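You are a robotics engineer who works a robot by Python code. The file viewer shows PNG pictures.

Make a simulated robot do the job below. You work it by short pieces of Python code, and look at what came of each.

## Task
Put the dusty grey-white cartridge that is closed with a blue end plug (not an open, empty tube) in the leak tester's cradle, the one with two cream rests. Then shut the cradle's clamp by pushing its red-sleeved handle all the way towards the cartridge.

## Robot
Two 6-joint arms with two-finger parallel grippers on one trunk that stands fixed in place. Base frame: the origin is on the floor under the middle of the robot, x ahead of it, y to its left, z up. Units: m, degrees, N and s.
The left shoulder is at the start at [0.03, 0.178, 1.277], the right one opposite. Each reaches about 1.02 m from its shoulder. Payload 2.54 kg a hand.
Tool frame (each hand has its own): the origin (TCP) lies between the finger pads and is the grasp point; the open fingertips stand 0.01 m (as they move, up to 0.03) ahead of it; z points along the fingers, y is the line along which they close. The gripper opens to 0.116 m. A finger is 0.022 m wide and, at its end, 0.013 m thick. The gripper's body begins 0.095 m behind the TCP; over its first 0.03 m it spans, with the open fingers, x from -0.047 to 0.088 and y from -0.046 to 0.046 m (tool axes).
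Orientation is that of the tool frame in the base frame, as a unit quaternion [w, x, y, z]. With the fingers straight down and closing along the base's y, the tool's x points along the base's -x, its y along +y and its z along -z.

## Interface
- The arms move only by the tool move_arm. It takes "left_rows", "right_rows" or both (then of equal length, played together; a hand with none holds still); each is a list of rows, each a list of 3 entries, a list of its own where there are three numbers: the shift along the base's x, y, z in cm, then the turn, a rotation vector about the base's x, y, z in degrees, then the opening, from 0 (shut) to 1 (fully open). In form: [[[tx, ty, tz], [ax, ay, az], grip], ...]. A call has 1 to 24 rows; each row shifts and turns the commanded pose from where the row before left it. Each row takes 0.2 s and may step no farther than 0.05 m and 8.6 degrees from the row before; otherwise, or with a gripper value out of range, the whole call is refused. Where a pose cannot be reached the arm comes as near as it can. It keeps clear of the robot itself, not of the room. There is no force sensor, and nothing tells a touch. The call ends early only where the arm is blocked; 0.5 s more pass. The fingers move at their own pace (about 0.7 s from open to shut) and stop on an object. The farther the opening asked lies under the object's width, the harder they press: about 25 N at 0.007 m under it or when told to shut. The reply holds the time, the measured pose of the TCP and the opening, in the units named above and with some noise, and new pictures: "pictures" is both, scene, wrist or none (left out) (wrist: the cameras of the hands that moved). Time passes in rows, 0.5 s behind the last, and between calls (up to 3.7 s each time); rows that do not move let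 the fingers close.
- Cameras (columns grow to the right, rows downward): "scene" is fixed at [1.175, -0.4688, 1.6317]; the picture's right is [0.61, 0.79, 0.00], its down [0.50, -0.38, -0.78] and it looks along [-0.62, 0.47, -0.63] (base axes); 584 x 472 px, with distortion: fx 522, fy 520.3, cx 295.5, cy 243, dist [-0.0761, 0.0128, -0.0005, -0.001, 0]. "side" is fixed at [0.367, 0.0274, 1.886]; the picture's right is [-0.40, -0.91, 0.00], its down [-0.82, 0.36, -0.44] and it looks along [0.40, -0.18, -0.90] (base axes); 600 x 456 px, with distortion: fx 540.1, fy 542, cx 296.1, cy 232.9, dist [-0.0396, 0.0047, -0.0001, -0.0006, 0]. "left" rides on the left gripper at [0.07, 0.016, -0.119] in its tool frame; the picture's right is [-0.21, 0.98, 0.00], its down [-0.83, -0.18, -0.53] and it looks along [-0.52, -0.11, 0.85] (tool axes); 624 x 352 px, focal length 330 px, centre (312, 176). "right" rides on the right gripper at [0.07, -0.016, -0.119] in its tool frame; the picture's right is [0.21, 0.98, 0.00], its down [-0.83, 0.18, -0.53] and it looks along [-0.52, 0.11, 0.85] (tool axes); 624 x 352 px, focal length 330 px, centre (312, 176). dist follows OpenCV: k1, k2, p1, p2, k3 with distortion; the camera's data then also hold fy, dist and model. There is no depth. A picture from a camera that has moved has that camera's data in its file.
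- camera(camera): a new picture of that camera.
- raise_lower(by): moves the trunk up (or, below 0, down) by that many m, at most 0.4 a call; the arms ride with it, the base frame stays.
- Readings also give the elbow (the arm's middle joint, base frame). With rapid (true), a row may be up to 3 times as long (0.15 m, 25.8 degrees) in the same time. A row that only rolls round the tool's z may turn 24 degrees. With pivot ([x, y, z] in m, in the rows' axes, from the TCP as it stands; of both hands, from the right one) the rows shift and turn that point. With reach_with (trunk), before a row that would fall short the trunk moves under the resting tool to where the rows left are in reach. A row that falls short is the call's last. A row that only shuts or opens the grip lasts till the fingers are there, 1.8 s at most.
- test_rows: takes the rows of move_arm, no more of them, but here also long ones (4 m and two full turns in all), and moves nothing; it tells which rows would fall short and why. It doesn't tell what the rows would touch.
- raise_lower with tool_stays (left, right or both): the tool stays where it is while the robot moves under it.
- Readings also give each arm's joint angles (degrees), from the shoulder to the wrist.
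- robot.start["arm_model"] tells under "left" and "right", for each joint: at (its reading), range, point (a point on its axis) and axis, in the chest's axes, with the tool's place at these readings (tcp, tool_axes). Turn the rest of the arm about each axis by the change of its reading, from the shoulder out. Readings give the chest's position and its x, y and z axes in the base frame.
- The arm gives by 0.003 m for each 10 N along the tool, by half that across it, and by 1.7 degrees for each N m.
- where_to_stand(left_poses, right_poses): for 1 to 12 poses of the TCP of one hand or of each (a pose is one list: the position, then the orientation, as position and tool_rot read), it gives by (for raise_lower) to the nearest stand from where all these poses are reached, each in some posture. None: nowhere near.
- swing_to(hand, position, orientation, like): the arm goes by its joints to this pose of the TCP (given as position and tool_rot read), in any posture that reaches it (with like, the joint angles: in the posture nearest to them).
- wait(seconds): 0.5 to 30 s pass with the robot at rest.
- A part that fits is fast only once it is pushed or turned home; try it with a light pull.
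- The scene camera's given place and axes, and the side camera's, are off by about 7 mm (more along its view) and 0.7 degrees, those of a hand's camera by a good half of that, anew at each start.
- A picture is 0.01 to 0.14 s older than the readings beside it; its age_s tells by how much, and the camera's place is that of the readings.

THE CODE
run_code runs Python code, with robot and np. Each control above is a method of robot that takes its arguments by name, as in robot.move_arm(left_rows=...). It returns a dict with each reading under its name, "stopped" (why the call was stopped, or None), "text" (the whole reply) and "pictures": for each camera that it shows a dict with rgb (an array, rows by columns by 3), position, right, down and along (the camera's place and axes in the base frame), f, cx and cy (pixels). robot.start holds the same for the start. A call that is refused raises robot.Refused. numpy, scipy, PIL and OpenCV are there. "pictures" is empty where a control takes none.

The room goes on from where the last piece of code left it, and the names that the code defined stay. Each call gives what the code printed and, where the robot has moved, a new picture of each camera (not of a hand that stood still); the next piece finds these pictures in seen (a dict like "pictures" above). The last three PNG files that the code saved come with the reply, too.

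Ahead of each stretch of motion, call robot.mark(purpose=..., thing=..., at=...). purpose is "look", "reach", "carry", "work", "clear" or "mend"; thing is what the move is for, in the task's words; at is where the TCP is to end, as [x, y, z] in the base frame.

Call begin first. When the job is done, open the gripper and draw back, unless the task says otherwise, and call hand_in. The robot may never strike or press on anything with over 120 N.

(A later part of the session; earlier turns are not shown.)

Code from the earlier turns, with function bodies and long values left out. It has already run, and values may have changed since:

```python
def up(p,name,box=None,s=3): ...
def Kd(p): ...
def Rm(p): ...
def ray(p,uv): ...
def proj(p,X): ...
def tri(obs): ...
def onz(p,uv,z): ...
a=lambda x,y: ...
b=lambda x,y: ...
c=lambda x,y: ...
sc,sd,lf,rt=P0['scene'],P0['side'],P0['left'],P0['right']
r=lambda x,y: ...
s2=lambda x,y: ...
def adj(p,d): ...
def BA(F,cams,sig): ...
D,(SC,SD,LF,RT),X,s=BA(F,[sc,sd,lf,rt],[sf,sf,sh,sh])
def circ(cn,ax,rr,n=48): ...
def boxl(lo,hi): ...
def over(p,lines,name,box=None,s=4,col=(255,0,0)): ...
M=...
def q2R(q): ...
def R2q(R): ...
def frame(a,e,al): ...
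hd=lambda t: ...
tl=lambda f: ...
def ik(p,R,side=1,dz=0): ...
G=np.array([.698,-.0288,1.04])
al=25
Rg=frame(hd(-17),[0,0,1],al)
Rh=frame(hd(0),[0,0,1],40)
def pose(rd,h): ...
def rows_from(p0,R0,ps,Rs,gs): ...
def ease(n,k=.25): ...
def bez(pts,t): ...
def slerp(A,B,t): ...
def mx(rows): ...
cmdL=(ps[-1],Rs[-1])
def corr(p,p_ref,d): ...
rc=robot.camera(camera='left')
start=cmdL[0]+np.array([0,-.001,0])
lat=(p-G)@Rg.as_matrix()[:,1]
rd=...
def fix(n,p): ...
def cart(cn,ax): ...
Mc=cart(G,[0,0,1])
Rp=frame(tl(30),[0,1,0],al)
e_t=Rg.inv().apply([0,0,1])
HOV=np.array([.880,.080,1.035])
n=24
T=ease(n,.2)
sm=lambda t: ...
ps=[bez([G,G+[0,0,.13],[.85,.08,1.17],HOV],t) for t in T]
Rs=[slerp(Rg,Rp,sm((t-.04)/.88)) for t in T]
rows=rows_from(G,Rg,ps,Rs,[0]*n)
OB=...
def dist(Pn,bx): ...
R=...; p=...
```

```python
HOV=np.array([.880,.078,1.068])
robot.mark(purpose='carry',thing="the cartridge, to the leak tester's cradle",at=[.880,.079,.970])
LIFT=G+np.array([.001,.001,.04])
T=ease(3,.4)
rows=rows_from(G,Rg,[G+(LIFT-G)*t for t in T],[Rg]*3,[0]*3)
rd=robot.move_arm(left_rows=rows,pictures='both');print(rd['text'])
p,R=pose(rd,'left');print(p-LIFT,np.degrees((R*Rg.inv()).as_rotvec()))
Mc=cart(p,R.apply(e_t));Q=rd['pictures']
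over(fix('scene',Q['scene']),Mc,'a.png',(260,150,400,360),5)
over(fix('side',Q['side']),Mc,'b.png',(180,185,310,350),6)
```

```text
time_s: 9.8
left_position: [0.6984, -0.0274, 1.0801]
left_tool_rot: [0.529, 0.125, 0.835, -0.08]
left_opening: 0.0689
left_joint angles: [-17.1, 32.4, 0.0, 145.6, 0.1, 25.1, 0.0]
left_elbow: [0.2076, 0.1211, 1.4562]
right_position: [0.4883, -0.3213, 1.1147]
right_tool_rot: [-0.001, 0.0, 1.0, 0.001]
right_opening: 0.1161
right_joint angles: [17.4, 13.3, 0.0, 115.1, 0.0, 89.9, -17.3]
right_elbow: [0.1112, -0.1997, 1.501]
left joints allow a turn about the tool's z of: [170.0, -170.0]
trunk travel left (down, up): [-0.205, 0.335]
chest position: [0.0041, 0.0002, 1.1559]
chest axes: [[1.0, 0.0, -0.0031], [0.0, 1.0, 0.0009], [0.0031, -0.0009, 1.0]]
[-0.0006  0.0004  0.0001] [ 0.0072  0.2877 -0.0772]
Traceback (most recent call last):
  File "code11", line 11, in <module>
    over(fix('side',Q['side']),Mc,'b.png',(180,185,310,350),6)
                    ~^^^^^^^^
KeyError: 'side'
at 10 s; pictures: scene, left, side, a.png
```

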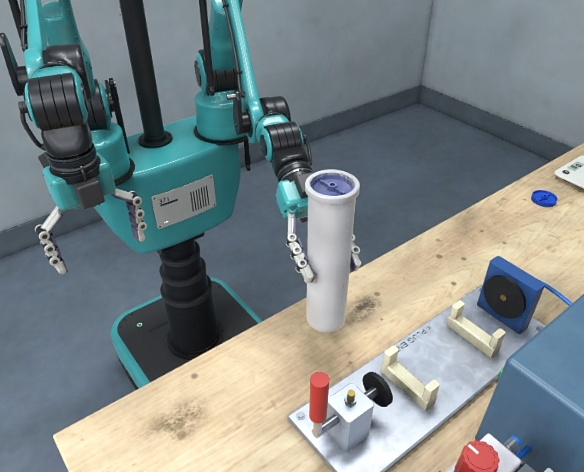

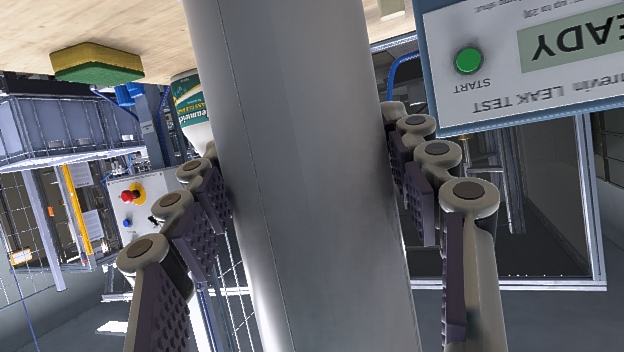

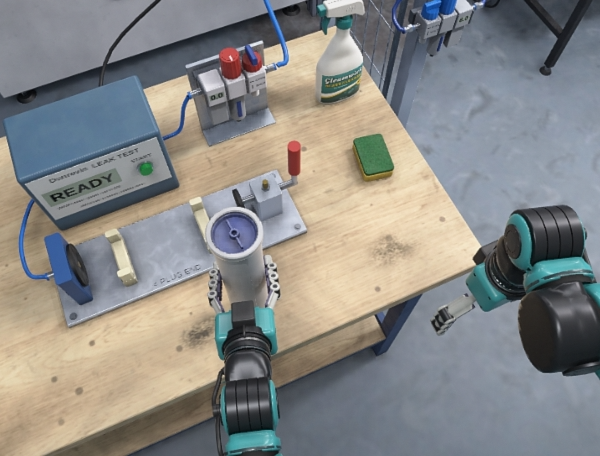

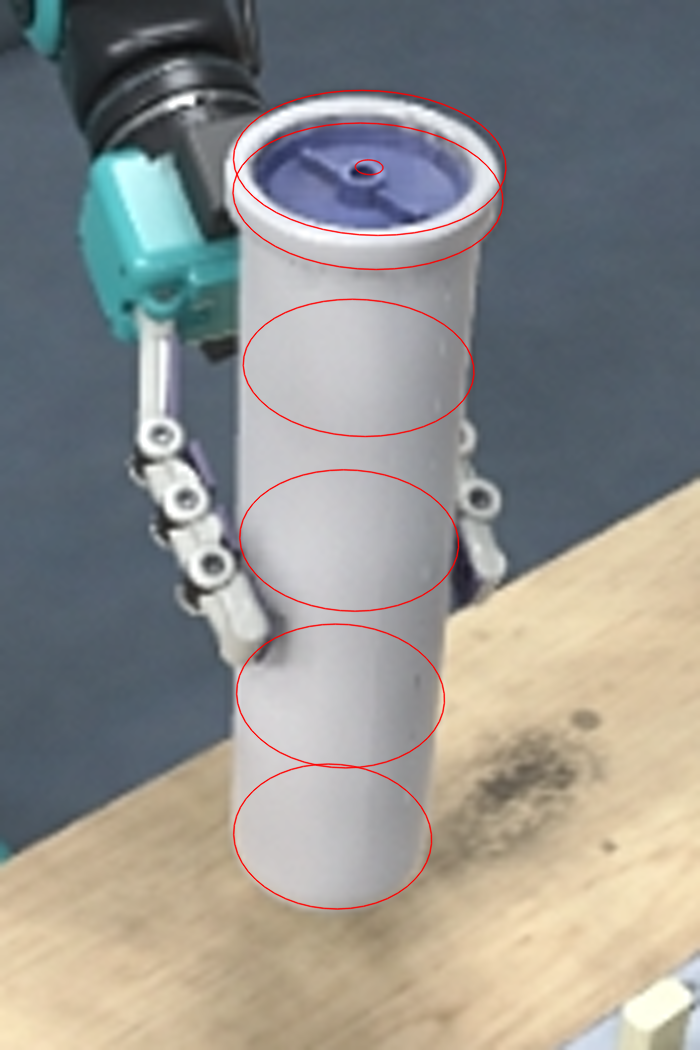

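```python
n=22;T=ease(n,.2)
ps=[bez([LIFT,LIFT+[.02,.01,.07],[.86,.075,1.16],HOV],t) for t in T]
Rs=[slerp(Rg,Rp,sm(t/.95)) for t in T]
rows=rows_from(LIFT,Rg,ps,Rs,[0]*n);print(mx(rows))
dm=[]
for p,R in zip(ps,Rs):
    ax=R.apply(e_t);Pn=np.vstack([circ(p+ax*s_,ax,.0395 if s_>.13 else .036,24) for s_ in np.linspace(-.144,.145,15)])
    dm.append(min(dist(Pn,v) for v in OB.values()))
print(np.array(dm))
assert min(dm)>.01
rd=robot.move_arm(left_rows=rows);print(rd['text'])
p,R=pose(rd,'left');print(p-HOV,np.degrees((R*Rp.inv()).as_rotvec()))
def snap(names=('scene','side','left')): return {k:fix(k,robot.camera(camera=k)['pictures'][k]) for k in names}
Q=snap()
Mc=cart(p,R.apply(e_t))
over(Q['scene'],Mc,'a.png',(330,190,584,440),5)
over(Q['side'],Mc,'b.png',(10,130,320,335),5)
over(Q['left'],Mc+M[4:],'c.png',None,2)
```

```text
(np.float64(1.504651505338722), np.float64(7.4032825715768364))
[0.0423 0.0465 0.0524 0.0598 0.0675 0.0753 0.0834 0.0919 0.0875 0.0788 0.0697 0.0601 0.0518 0.0459 0.0424 0.0408 0.0406 0.0396 0.0331 0.021  0.0152
 0.0125]
time_s: 14.7
left_position: [0.8805, 0.0797, 1.0678]
left_tool_rot: [0.033, -0.626, 0.708, -0.325]
left_opening: 0.0689
left_joint angles: [0.3, 62.0, 0.0, 100.3, 28.2, 63.0, 75.7]
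left_elbow: [0.3425, 0.1803, 1.3249]
right_position: [0.4883, -0.3208, 1.1149]
right_tool_rot: [-0.001, 0.0, 1.0, 0.0]
right_opening: 0.1161
right_joint angles: [17.4, 13.1, 0.0, 115.1, 0.1, 89.9, -17.4]
right_elbow: [0.1083, -0.2064, 1.5016]
left joints allow a turn about the tool's z of: [240.0, -90.0]
trunk travel left (down, up): [-0.205, 0.335]
chest position: [0.0035, -0.0005, 1.1558]
chest axes: [[1.0, 0.0, -0.0039], [0.0, 1.0, 0.0004], [0.0039, -0.0004, 1.0]]
[ 0.0005  0.0017 -0.0002] [ 0.3398 -0.1062 -0.1246]
at 15 s; pictures: scene, left, side, a.png, b.png, c.png
```

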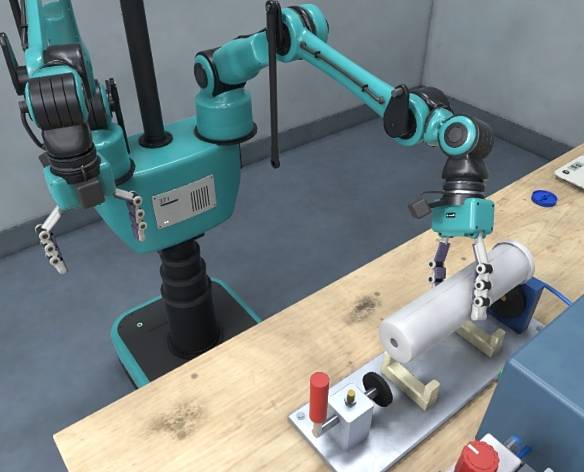

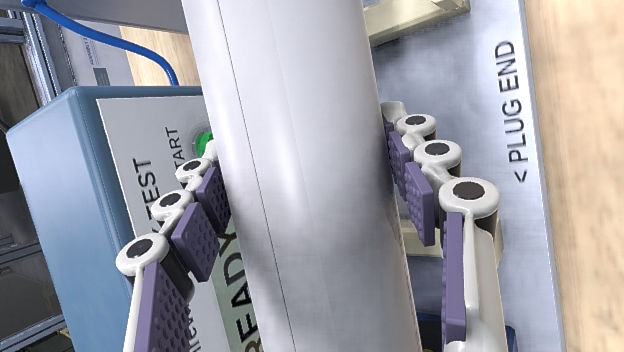

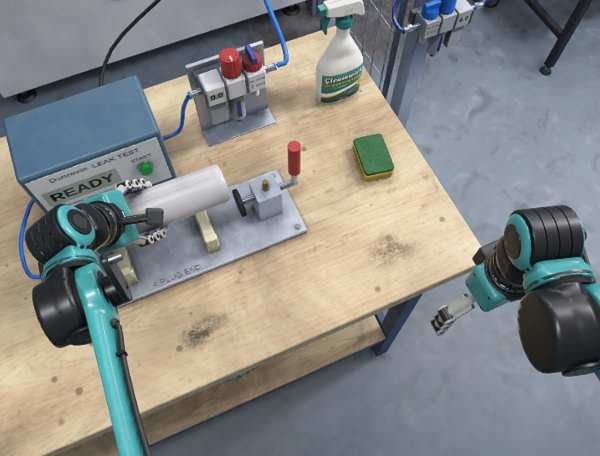

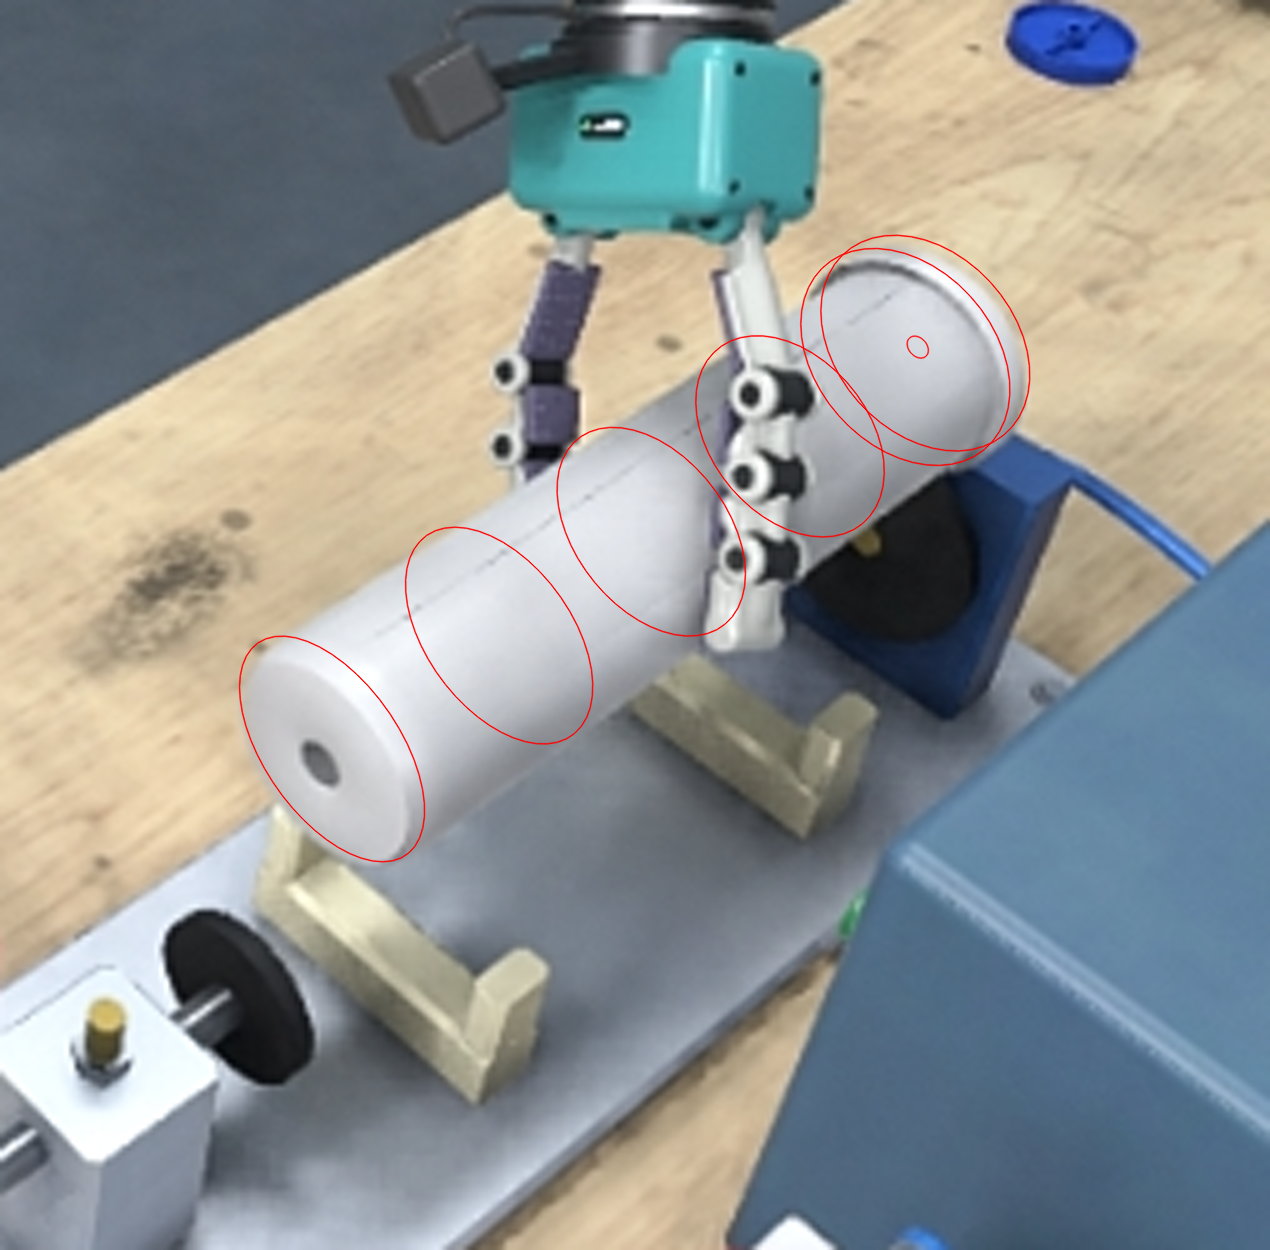

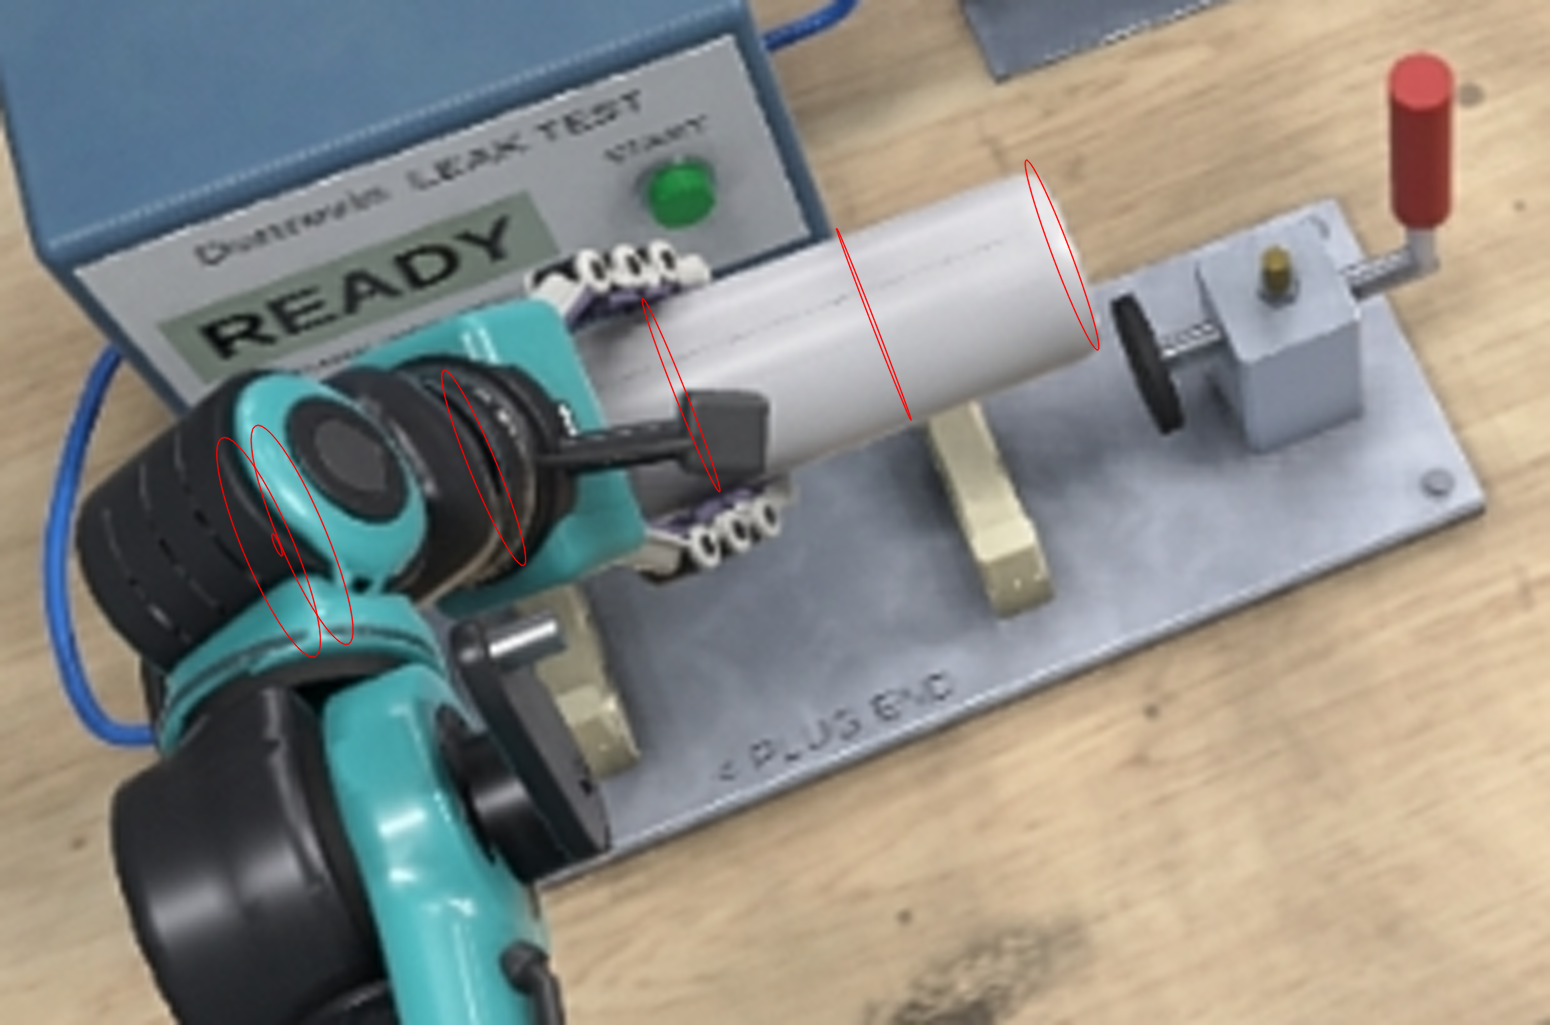

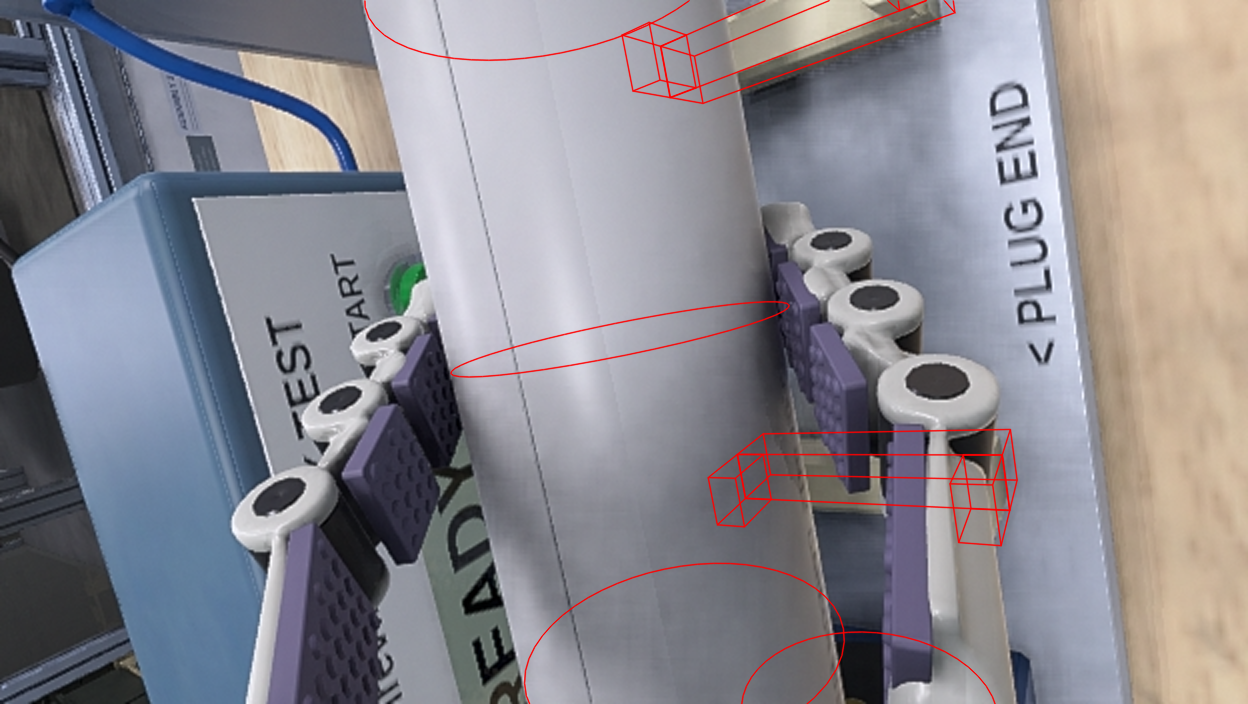

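```python
PL=np.array([.8803,.0785,.969])
T=np.cumsum([.10,.20,.22,.19,.13,.08,.05,.03])
rows=rows_from(HOV,Rp,[HOV+(PL-HOV)*t for t in T],[Rp]*len(T),[0]*len(T));print(mx(rows))
rd=robot.move_arm(left_rows=rows);print(rd['text'])
p,R=pose(rd,'left');print(p-PL,np.degrees((R*Rp.inv()).as_rotvec()))
Q=snap();Qpl=Q
Mc=cart(p,R.apply(e_t))
over(Q['scene'],Mc,'a.png',(330,210,584,440),5)
over(Q['side'],Mc,'b.png',(10,130,320,335),5)
over(Q['left'],M[4:],'c.png',None,2)
```

```text
(np.float64(2.1780377774501436), np.float64(0.0))
time_s: 16.7
left_position: [0.8806, 0.0793, 0.975]
left_tool_rot: [0.032, -0.626, 0.706, -0.329]
left_opening: 0.0689
left_joint angles: [0.5, 68.9, 0.0, 110.7, 28.8, 62.9, 75.5]
left_elbow: [0.3592, 0.1819, 1.2838]
right_position: [0.488, -0.3215, 1.1149]
right_tool_rot: [0.0, 0.0, 1.0, 0.001]
right_opening: 0.1161
right_joint angles: [17.4, 13.3, 0.0, 115.2, 0.0, 89.9, -17.4]
right_elbow: [0.1094, -0.2027, 1.5014]
left joints allow a turn about the tool's z of: [240.0, -90.0]
trunk travel left (down, up): [-0.205, 0.335]
chest position: [0.0025, -0.0017, 1.1568]
chest axes: [[1.0, 0.0, -0.0021], [0.0, 1.0, 0.0006], [0.0021, -0.0006, 1.0]]
[0.0003 0.0008 0.006 ] [-0.1308 -0.3198 -0.0324]
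at 17 s; pictures: scene, left, side, a.png, b.png, c.png
```

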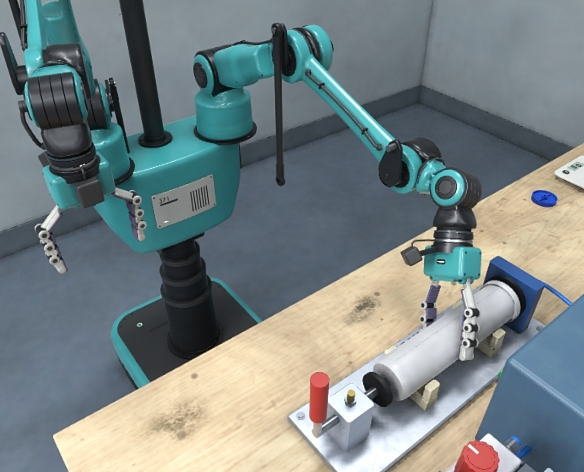

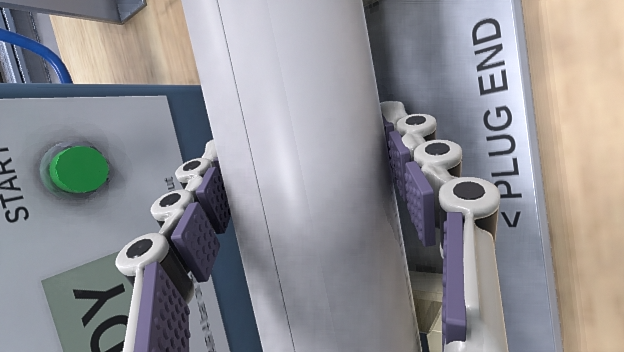

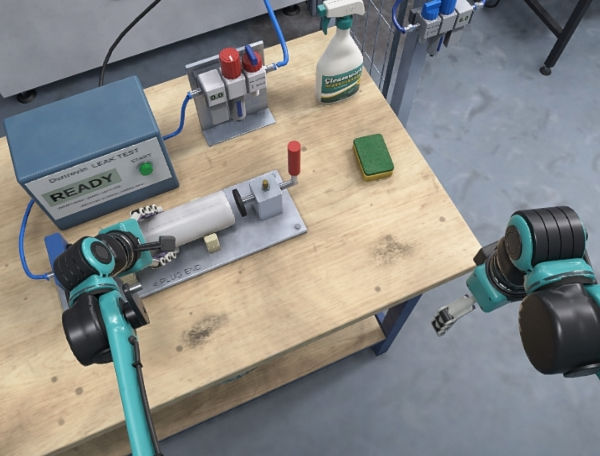

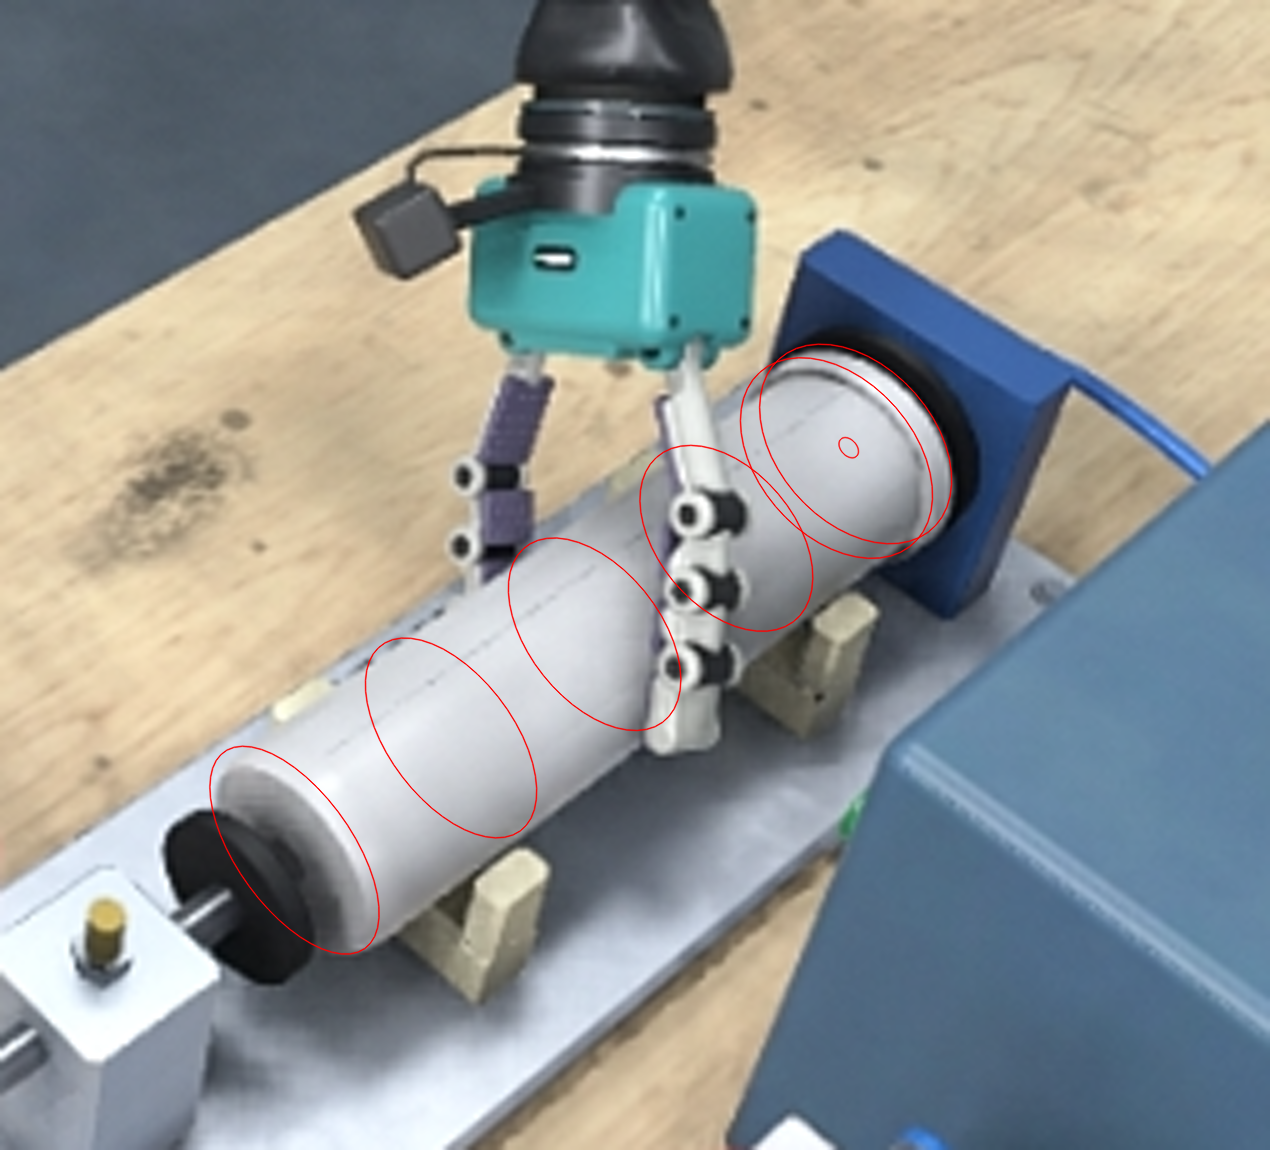

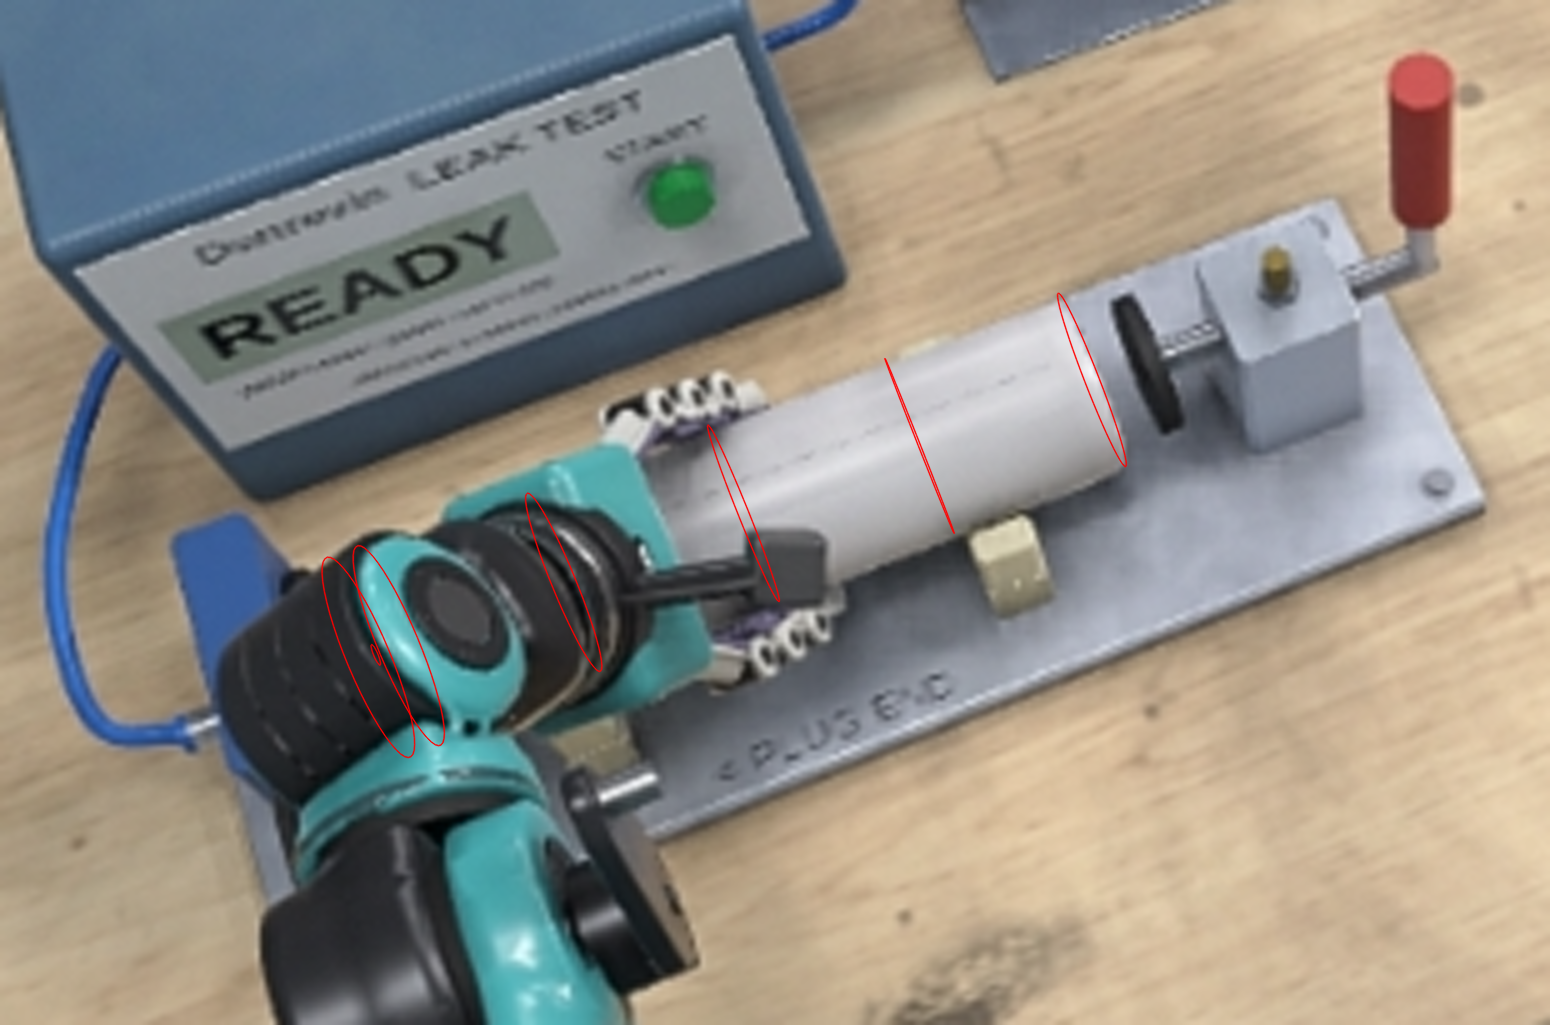

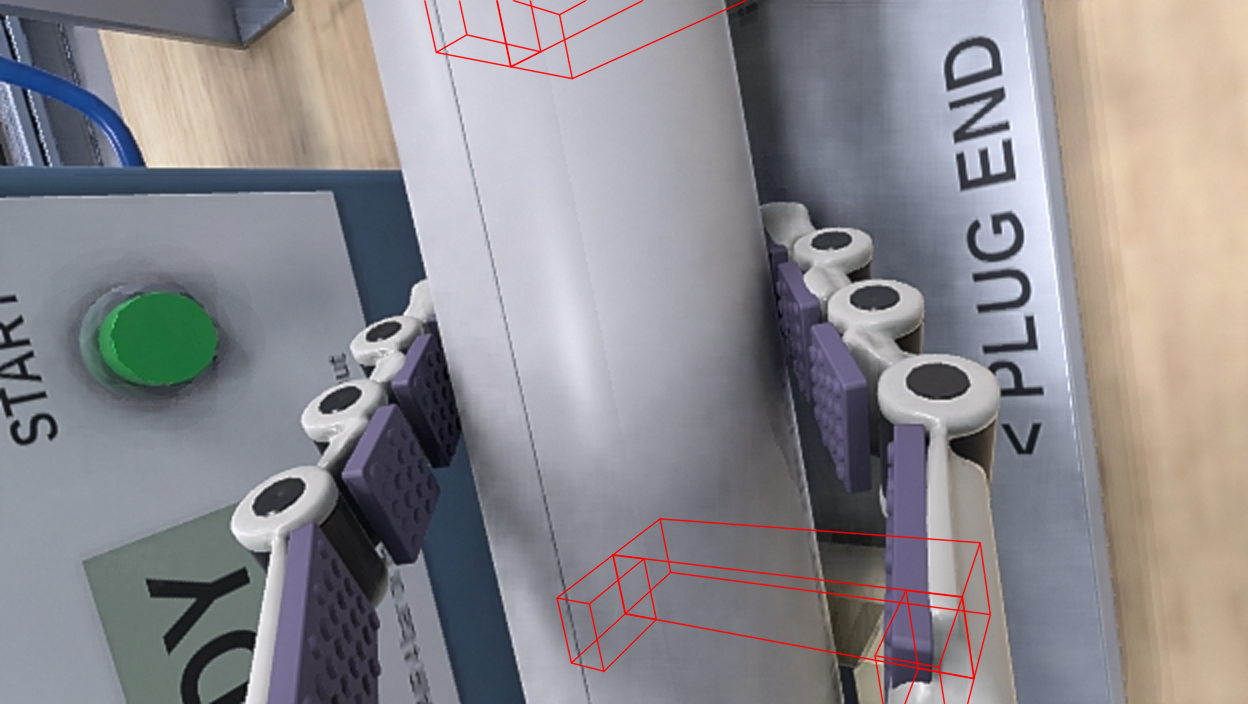

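```python
BACK=np.array([.72,.24,1.14])
robot.mark(purpose='clear',thing='the cartridge, now in the cradle',at=[float(v) for v in BACK])
zt=Rp.as_matrix()[:,2]
P_=PL+[0,0,.005]
T=ease(9,.3)
ps=[P_,P_,P_,P_]+[bez([P_,P_-.14*zt,BACK],t) for t in T]
rows=rows_from(PL,Rp,ps,[Rp]*len(ps),[0,.85,.85,.85]+[.85]*3+[1]*6);print(mx(rows))
print(robot.test_rows(left_rows=rows)['text'])
rd=robot.move_arm(left_rows=rows);print(rd['text'])
Q=snap();Qopen=Q
Mc=cart([.8802,.079,.9715],[0,1,0])
over(Q['scene'],Mc,'a.png',(290,230,584,460),5)
over(Q['side'],Mc,'b.png',(10,130,320,335),5)
```

```text
(np.float64(4.118292213160651), np.float64(0.0))
every row is in reach
time_s: 20.2
left_position: [0.7188, 0.2403, 1.139]
left_tool_rot: [0.033, -0.627, 0.707, -0.326]
left_opening: 0.1162
left_joint angles: [16.1, 33.2, 0.0, 111.2, 34.0, 71.3, 61.2]
left_elbow: [0.2159, 0.2316, 1.4529]
right_position: [0.4885, -0.3196, 1.1155]
right_tool_rot: [-0.001, 0.0, 1.0, 0.0]
right_opening: 0.1161
right_joint angles: [17.4, 13.3, 0.0, 115.1, 0.0, 90.0, -17.3]
right_elbow: [0.1089, -0.2022, 1.5022]
left joints allow a turn about the tool's z of: [230.0, -110.0]
trunk travel left (down, up): [-0.205, 0.335]
chest position: [0.0033, 0.0003, 1.1569]
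chest axes: [[1.0, -0.0001, -0.0029], [0.0001, 1.0, -0.0001], [0.0029, 0.0001, 1.0]]
at 20 s; pictures: scene, left, side, a.png, b.png
```

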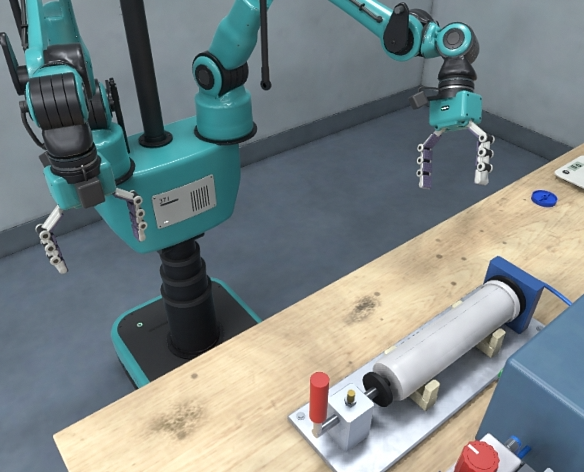

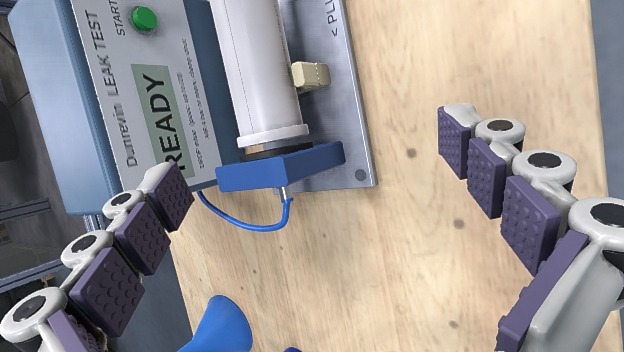

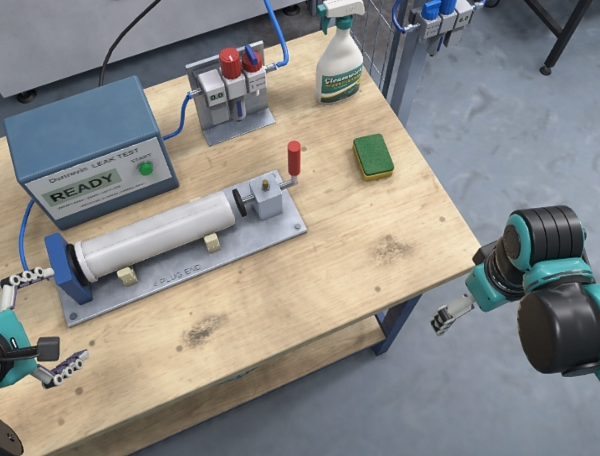

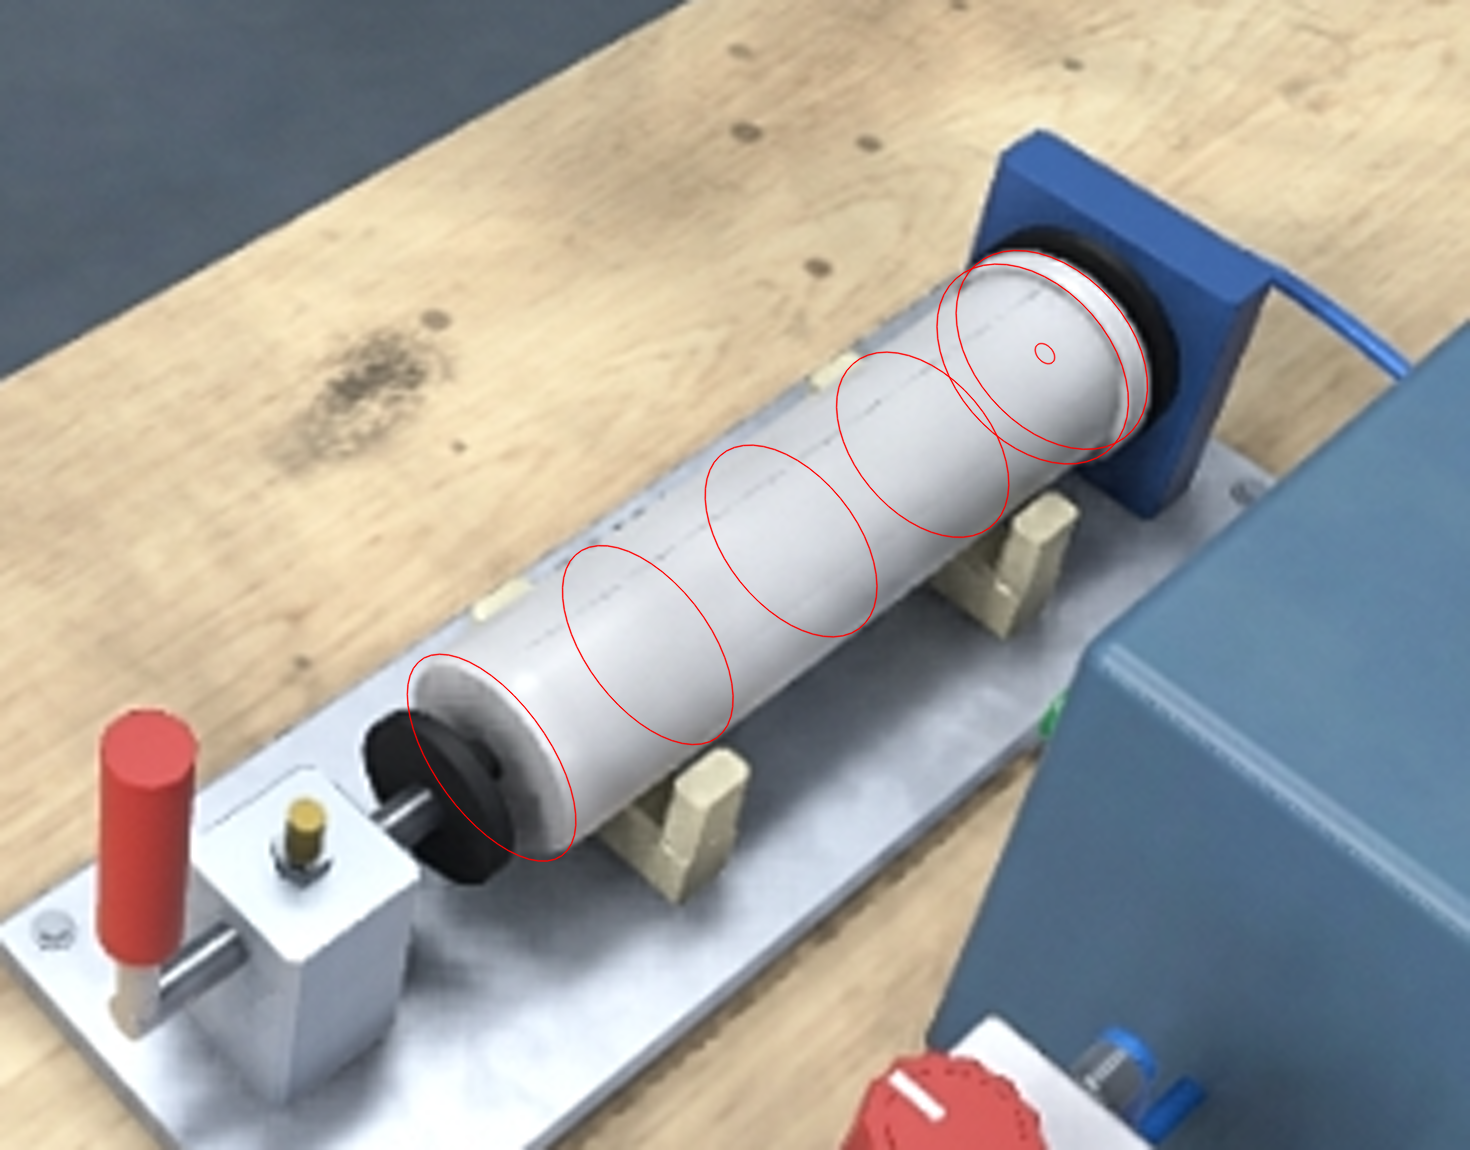

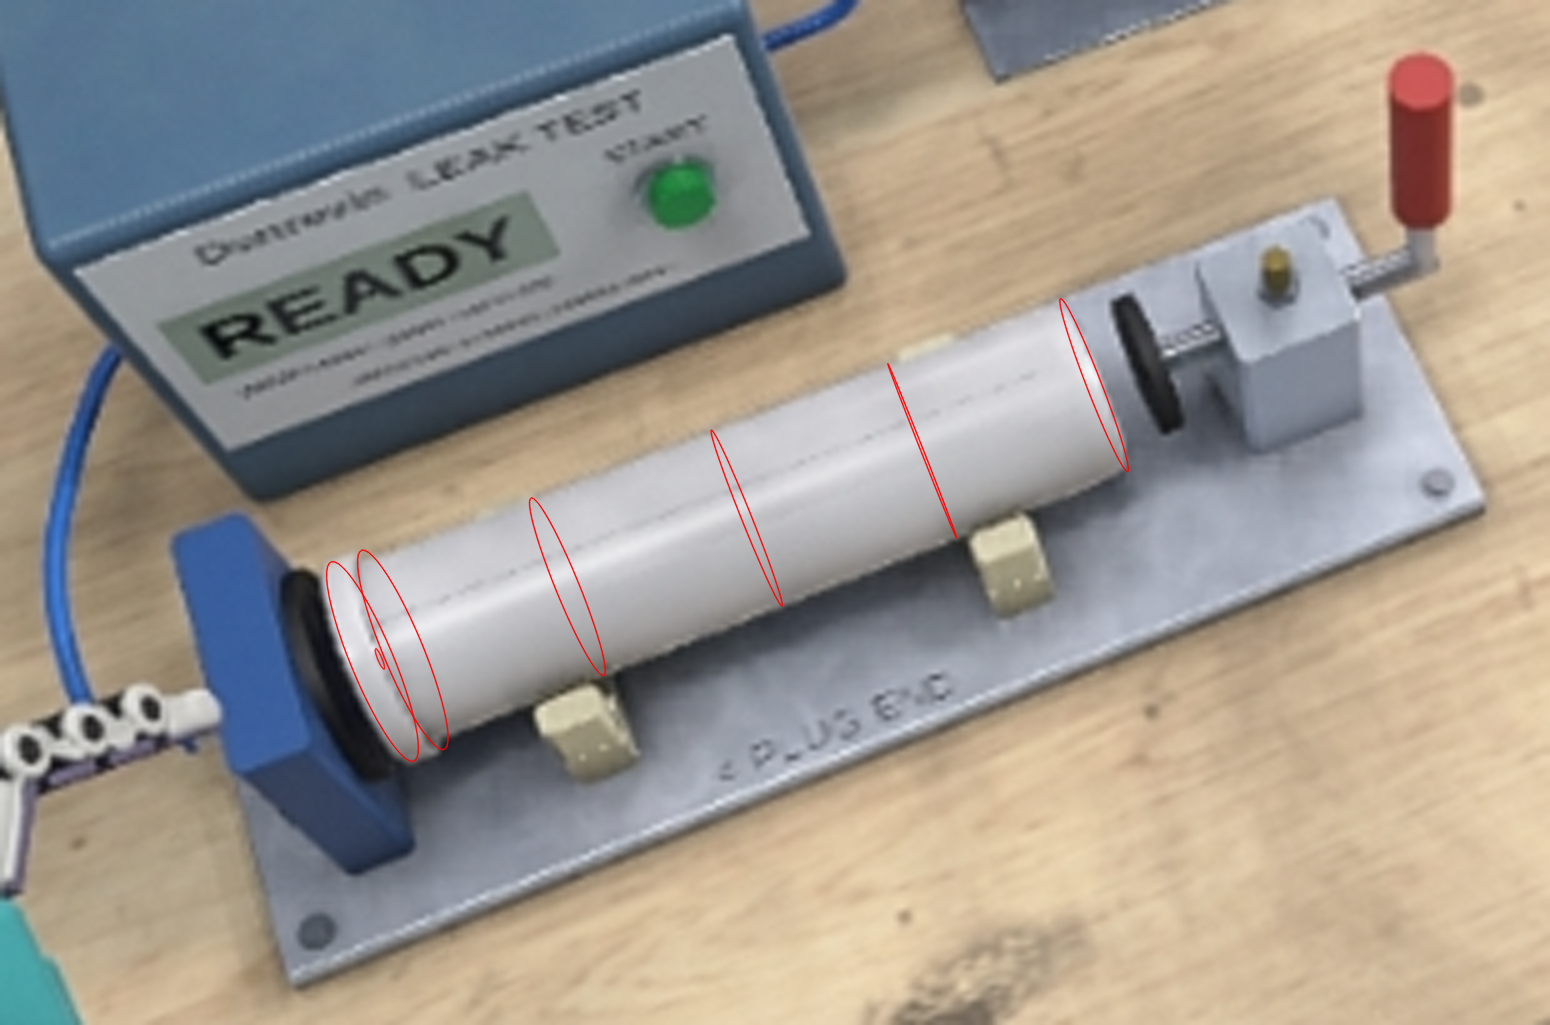

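```python
H0=np.array([.884,-.252,1.048])
robot.mark(purpose='reach',thing="the clamp's red-sleeved handle",at=[float(v) for v in H0])
p0,R0=pose(rd,'right')
T=ease(14,.28)
ps=[bez([p0,[.76,-.30,1.12],H0],t) for t in T];Rs=[slerp(R0,Rh,t) for t in T]
rows=rows_from(p0,R0,ps,Rs,[0]*len(T));print(mx(rows))
t=robot.test_rows(right_rows=rows);print(t['text'])
assert 'every row is in reach' in t['text']
rd=robot.move_arm(right_rows=rows);print(rd['text'])
p,R=pose(rd,'right');print(p-H0,np.degrees((R*Rh.inv()).as_rotvec()))
Q=snap(('scene','side','right'));Qh=Q
def hand(y): return [circ([.8805,y,zz],[0,0,1],.0115) for zz in(1.012,1.05,1.0924)]
def tcpx(p,R): return [np.array([p-R.apply(v),p+R.apply(v)]) for v in([.011,0,0],[0,.02,0],[0,0,.025])]
over(Q['scene'],hand(-.1997)+tcpx(p,R),'a.png',(220,320,420,472),6)
over(Q['side'],hand(-.1997)+tcpx(p,R),'b.png',(210,120,370,240),8)
over(Q['right'],hand(-.1997)+tcpx(p,R),'c.png',None,2)
```

```text
(np.float64(4.382452955866708), np.float64(4.476148349472522))
every row is in reach
time_s: 24.2
left_position: [0.7191, 0.2403, 1.1388]
left_tool_rot: [0.032, -0.627, 0.707, -0.325]
left_opening: 0.1162
left_joint angles: [16.1, 33.0, 0.0, 111.2, 34.0, 71.3, 61.2]
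left_elbow: [0.2133, 0.2298, 1.4559]
right_position: [0.8815, -0.2523, 1.0501]
right_tool_rot: [0.423, -0.001, 0.906, -0.001]
right_opening: 0.0
right_joint angles: [6.4, 52.5, 0.0, 119.7, 7.5, 40.1, -9.9]
right_elbow: [0.3081, -0.2086, 1.3713]
right joints allow a turn about the tool's z of: [180.0, -160.0]
trunk travel left (down, up): [-0.205, 0.335]
chest position: [0.004, 0.0007, 1.1567]
chest axes: [[1.0, 0.0, -0.0038], [0.0, 1.0, -0.0002], [0.0038, 0.0002, 1.0]]
[-0.0025 -0.0003  0.0021] [-0.1523 -0.0546  0.0554]
at 24 s; pictures: scene, right, side, a.png, b.png, c.png
```

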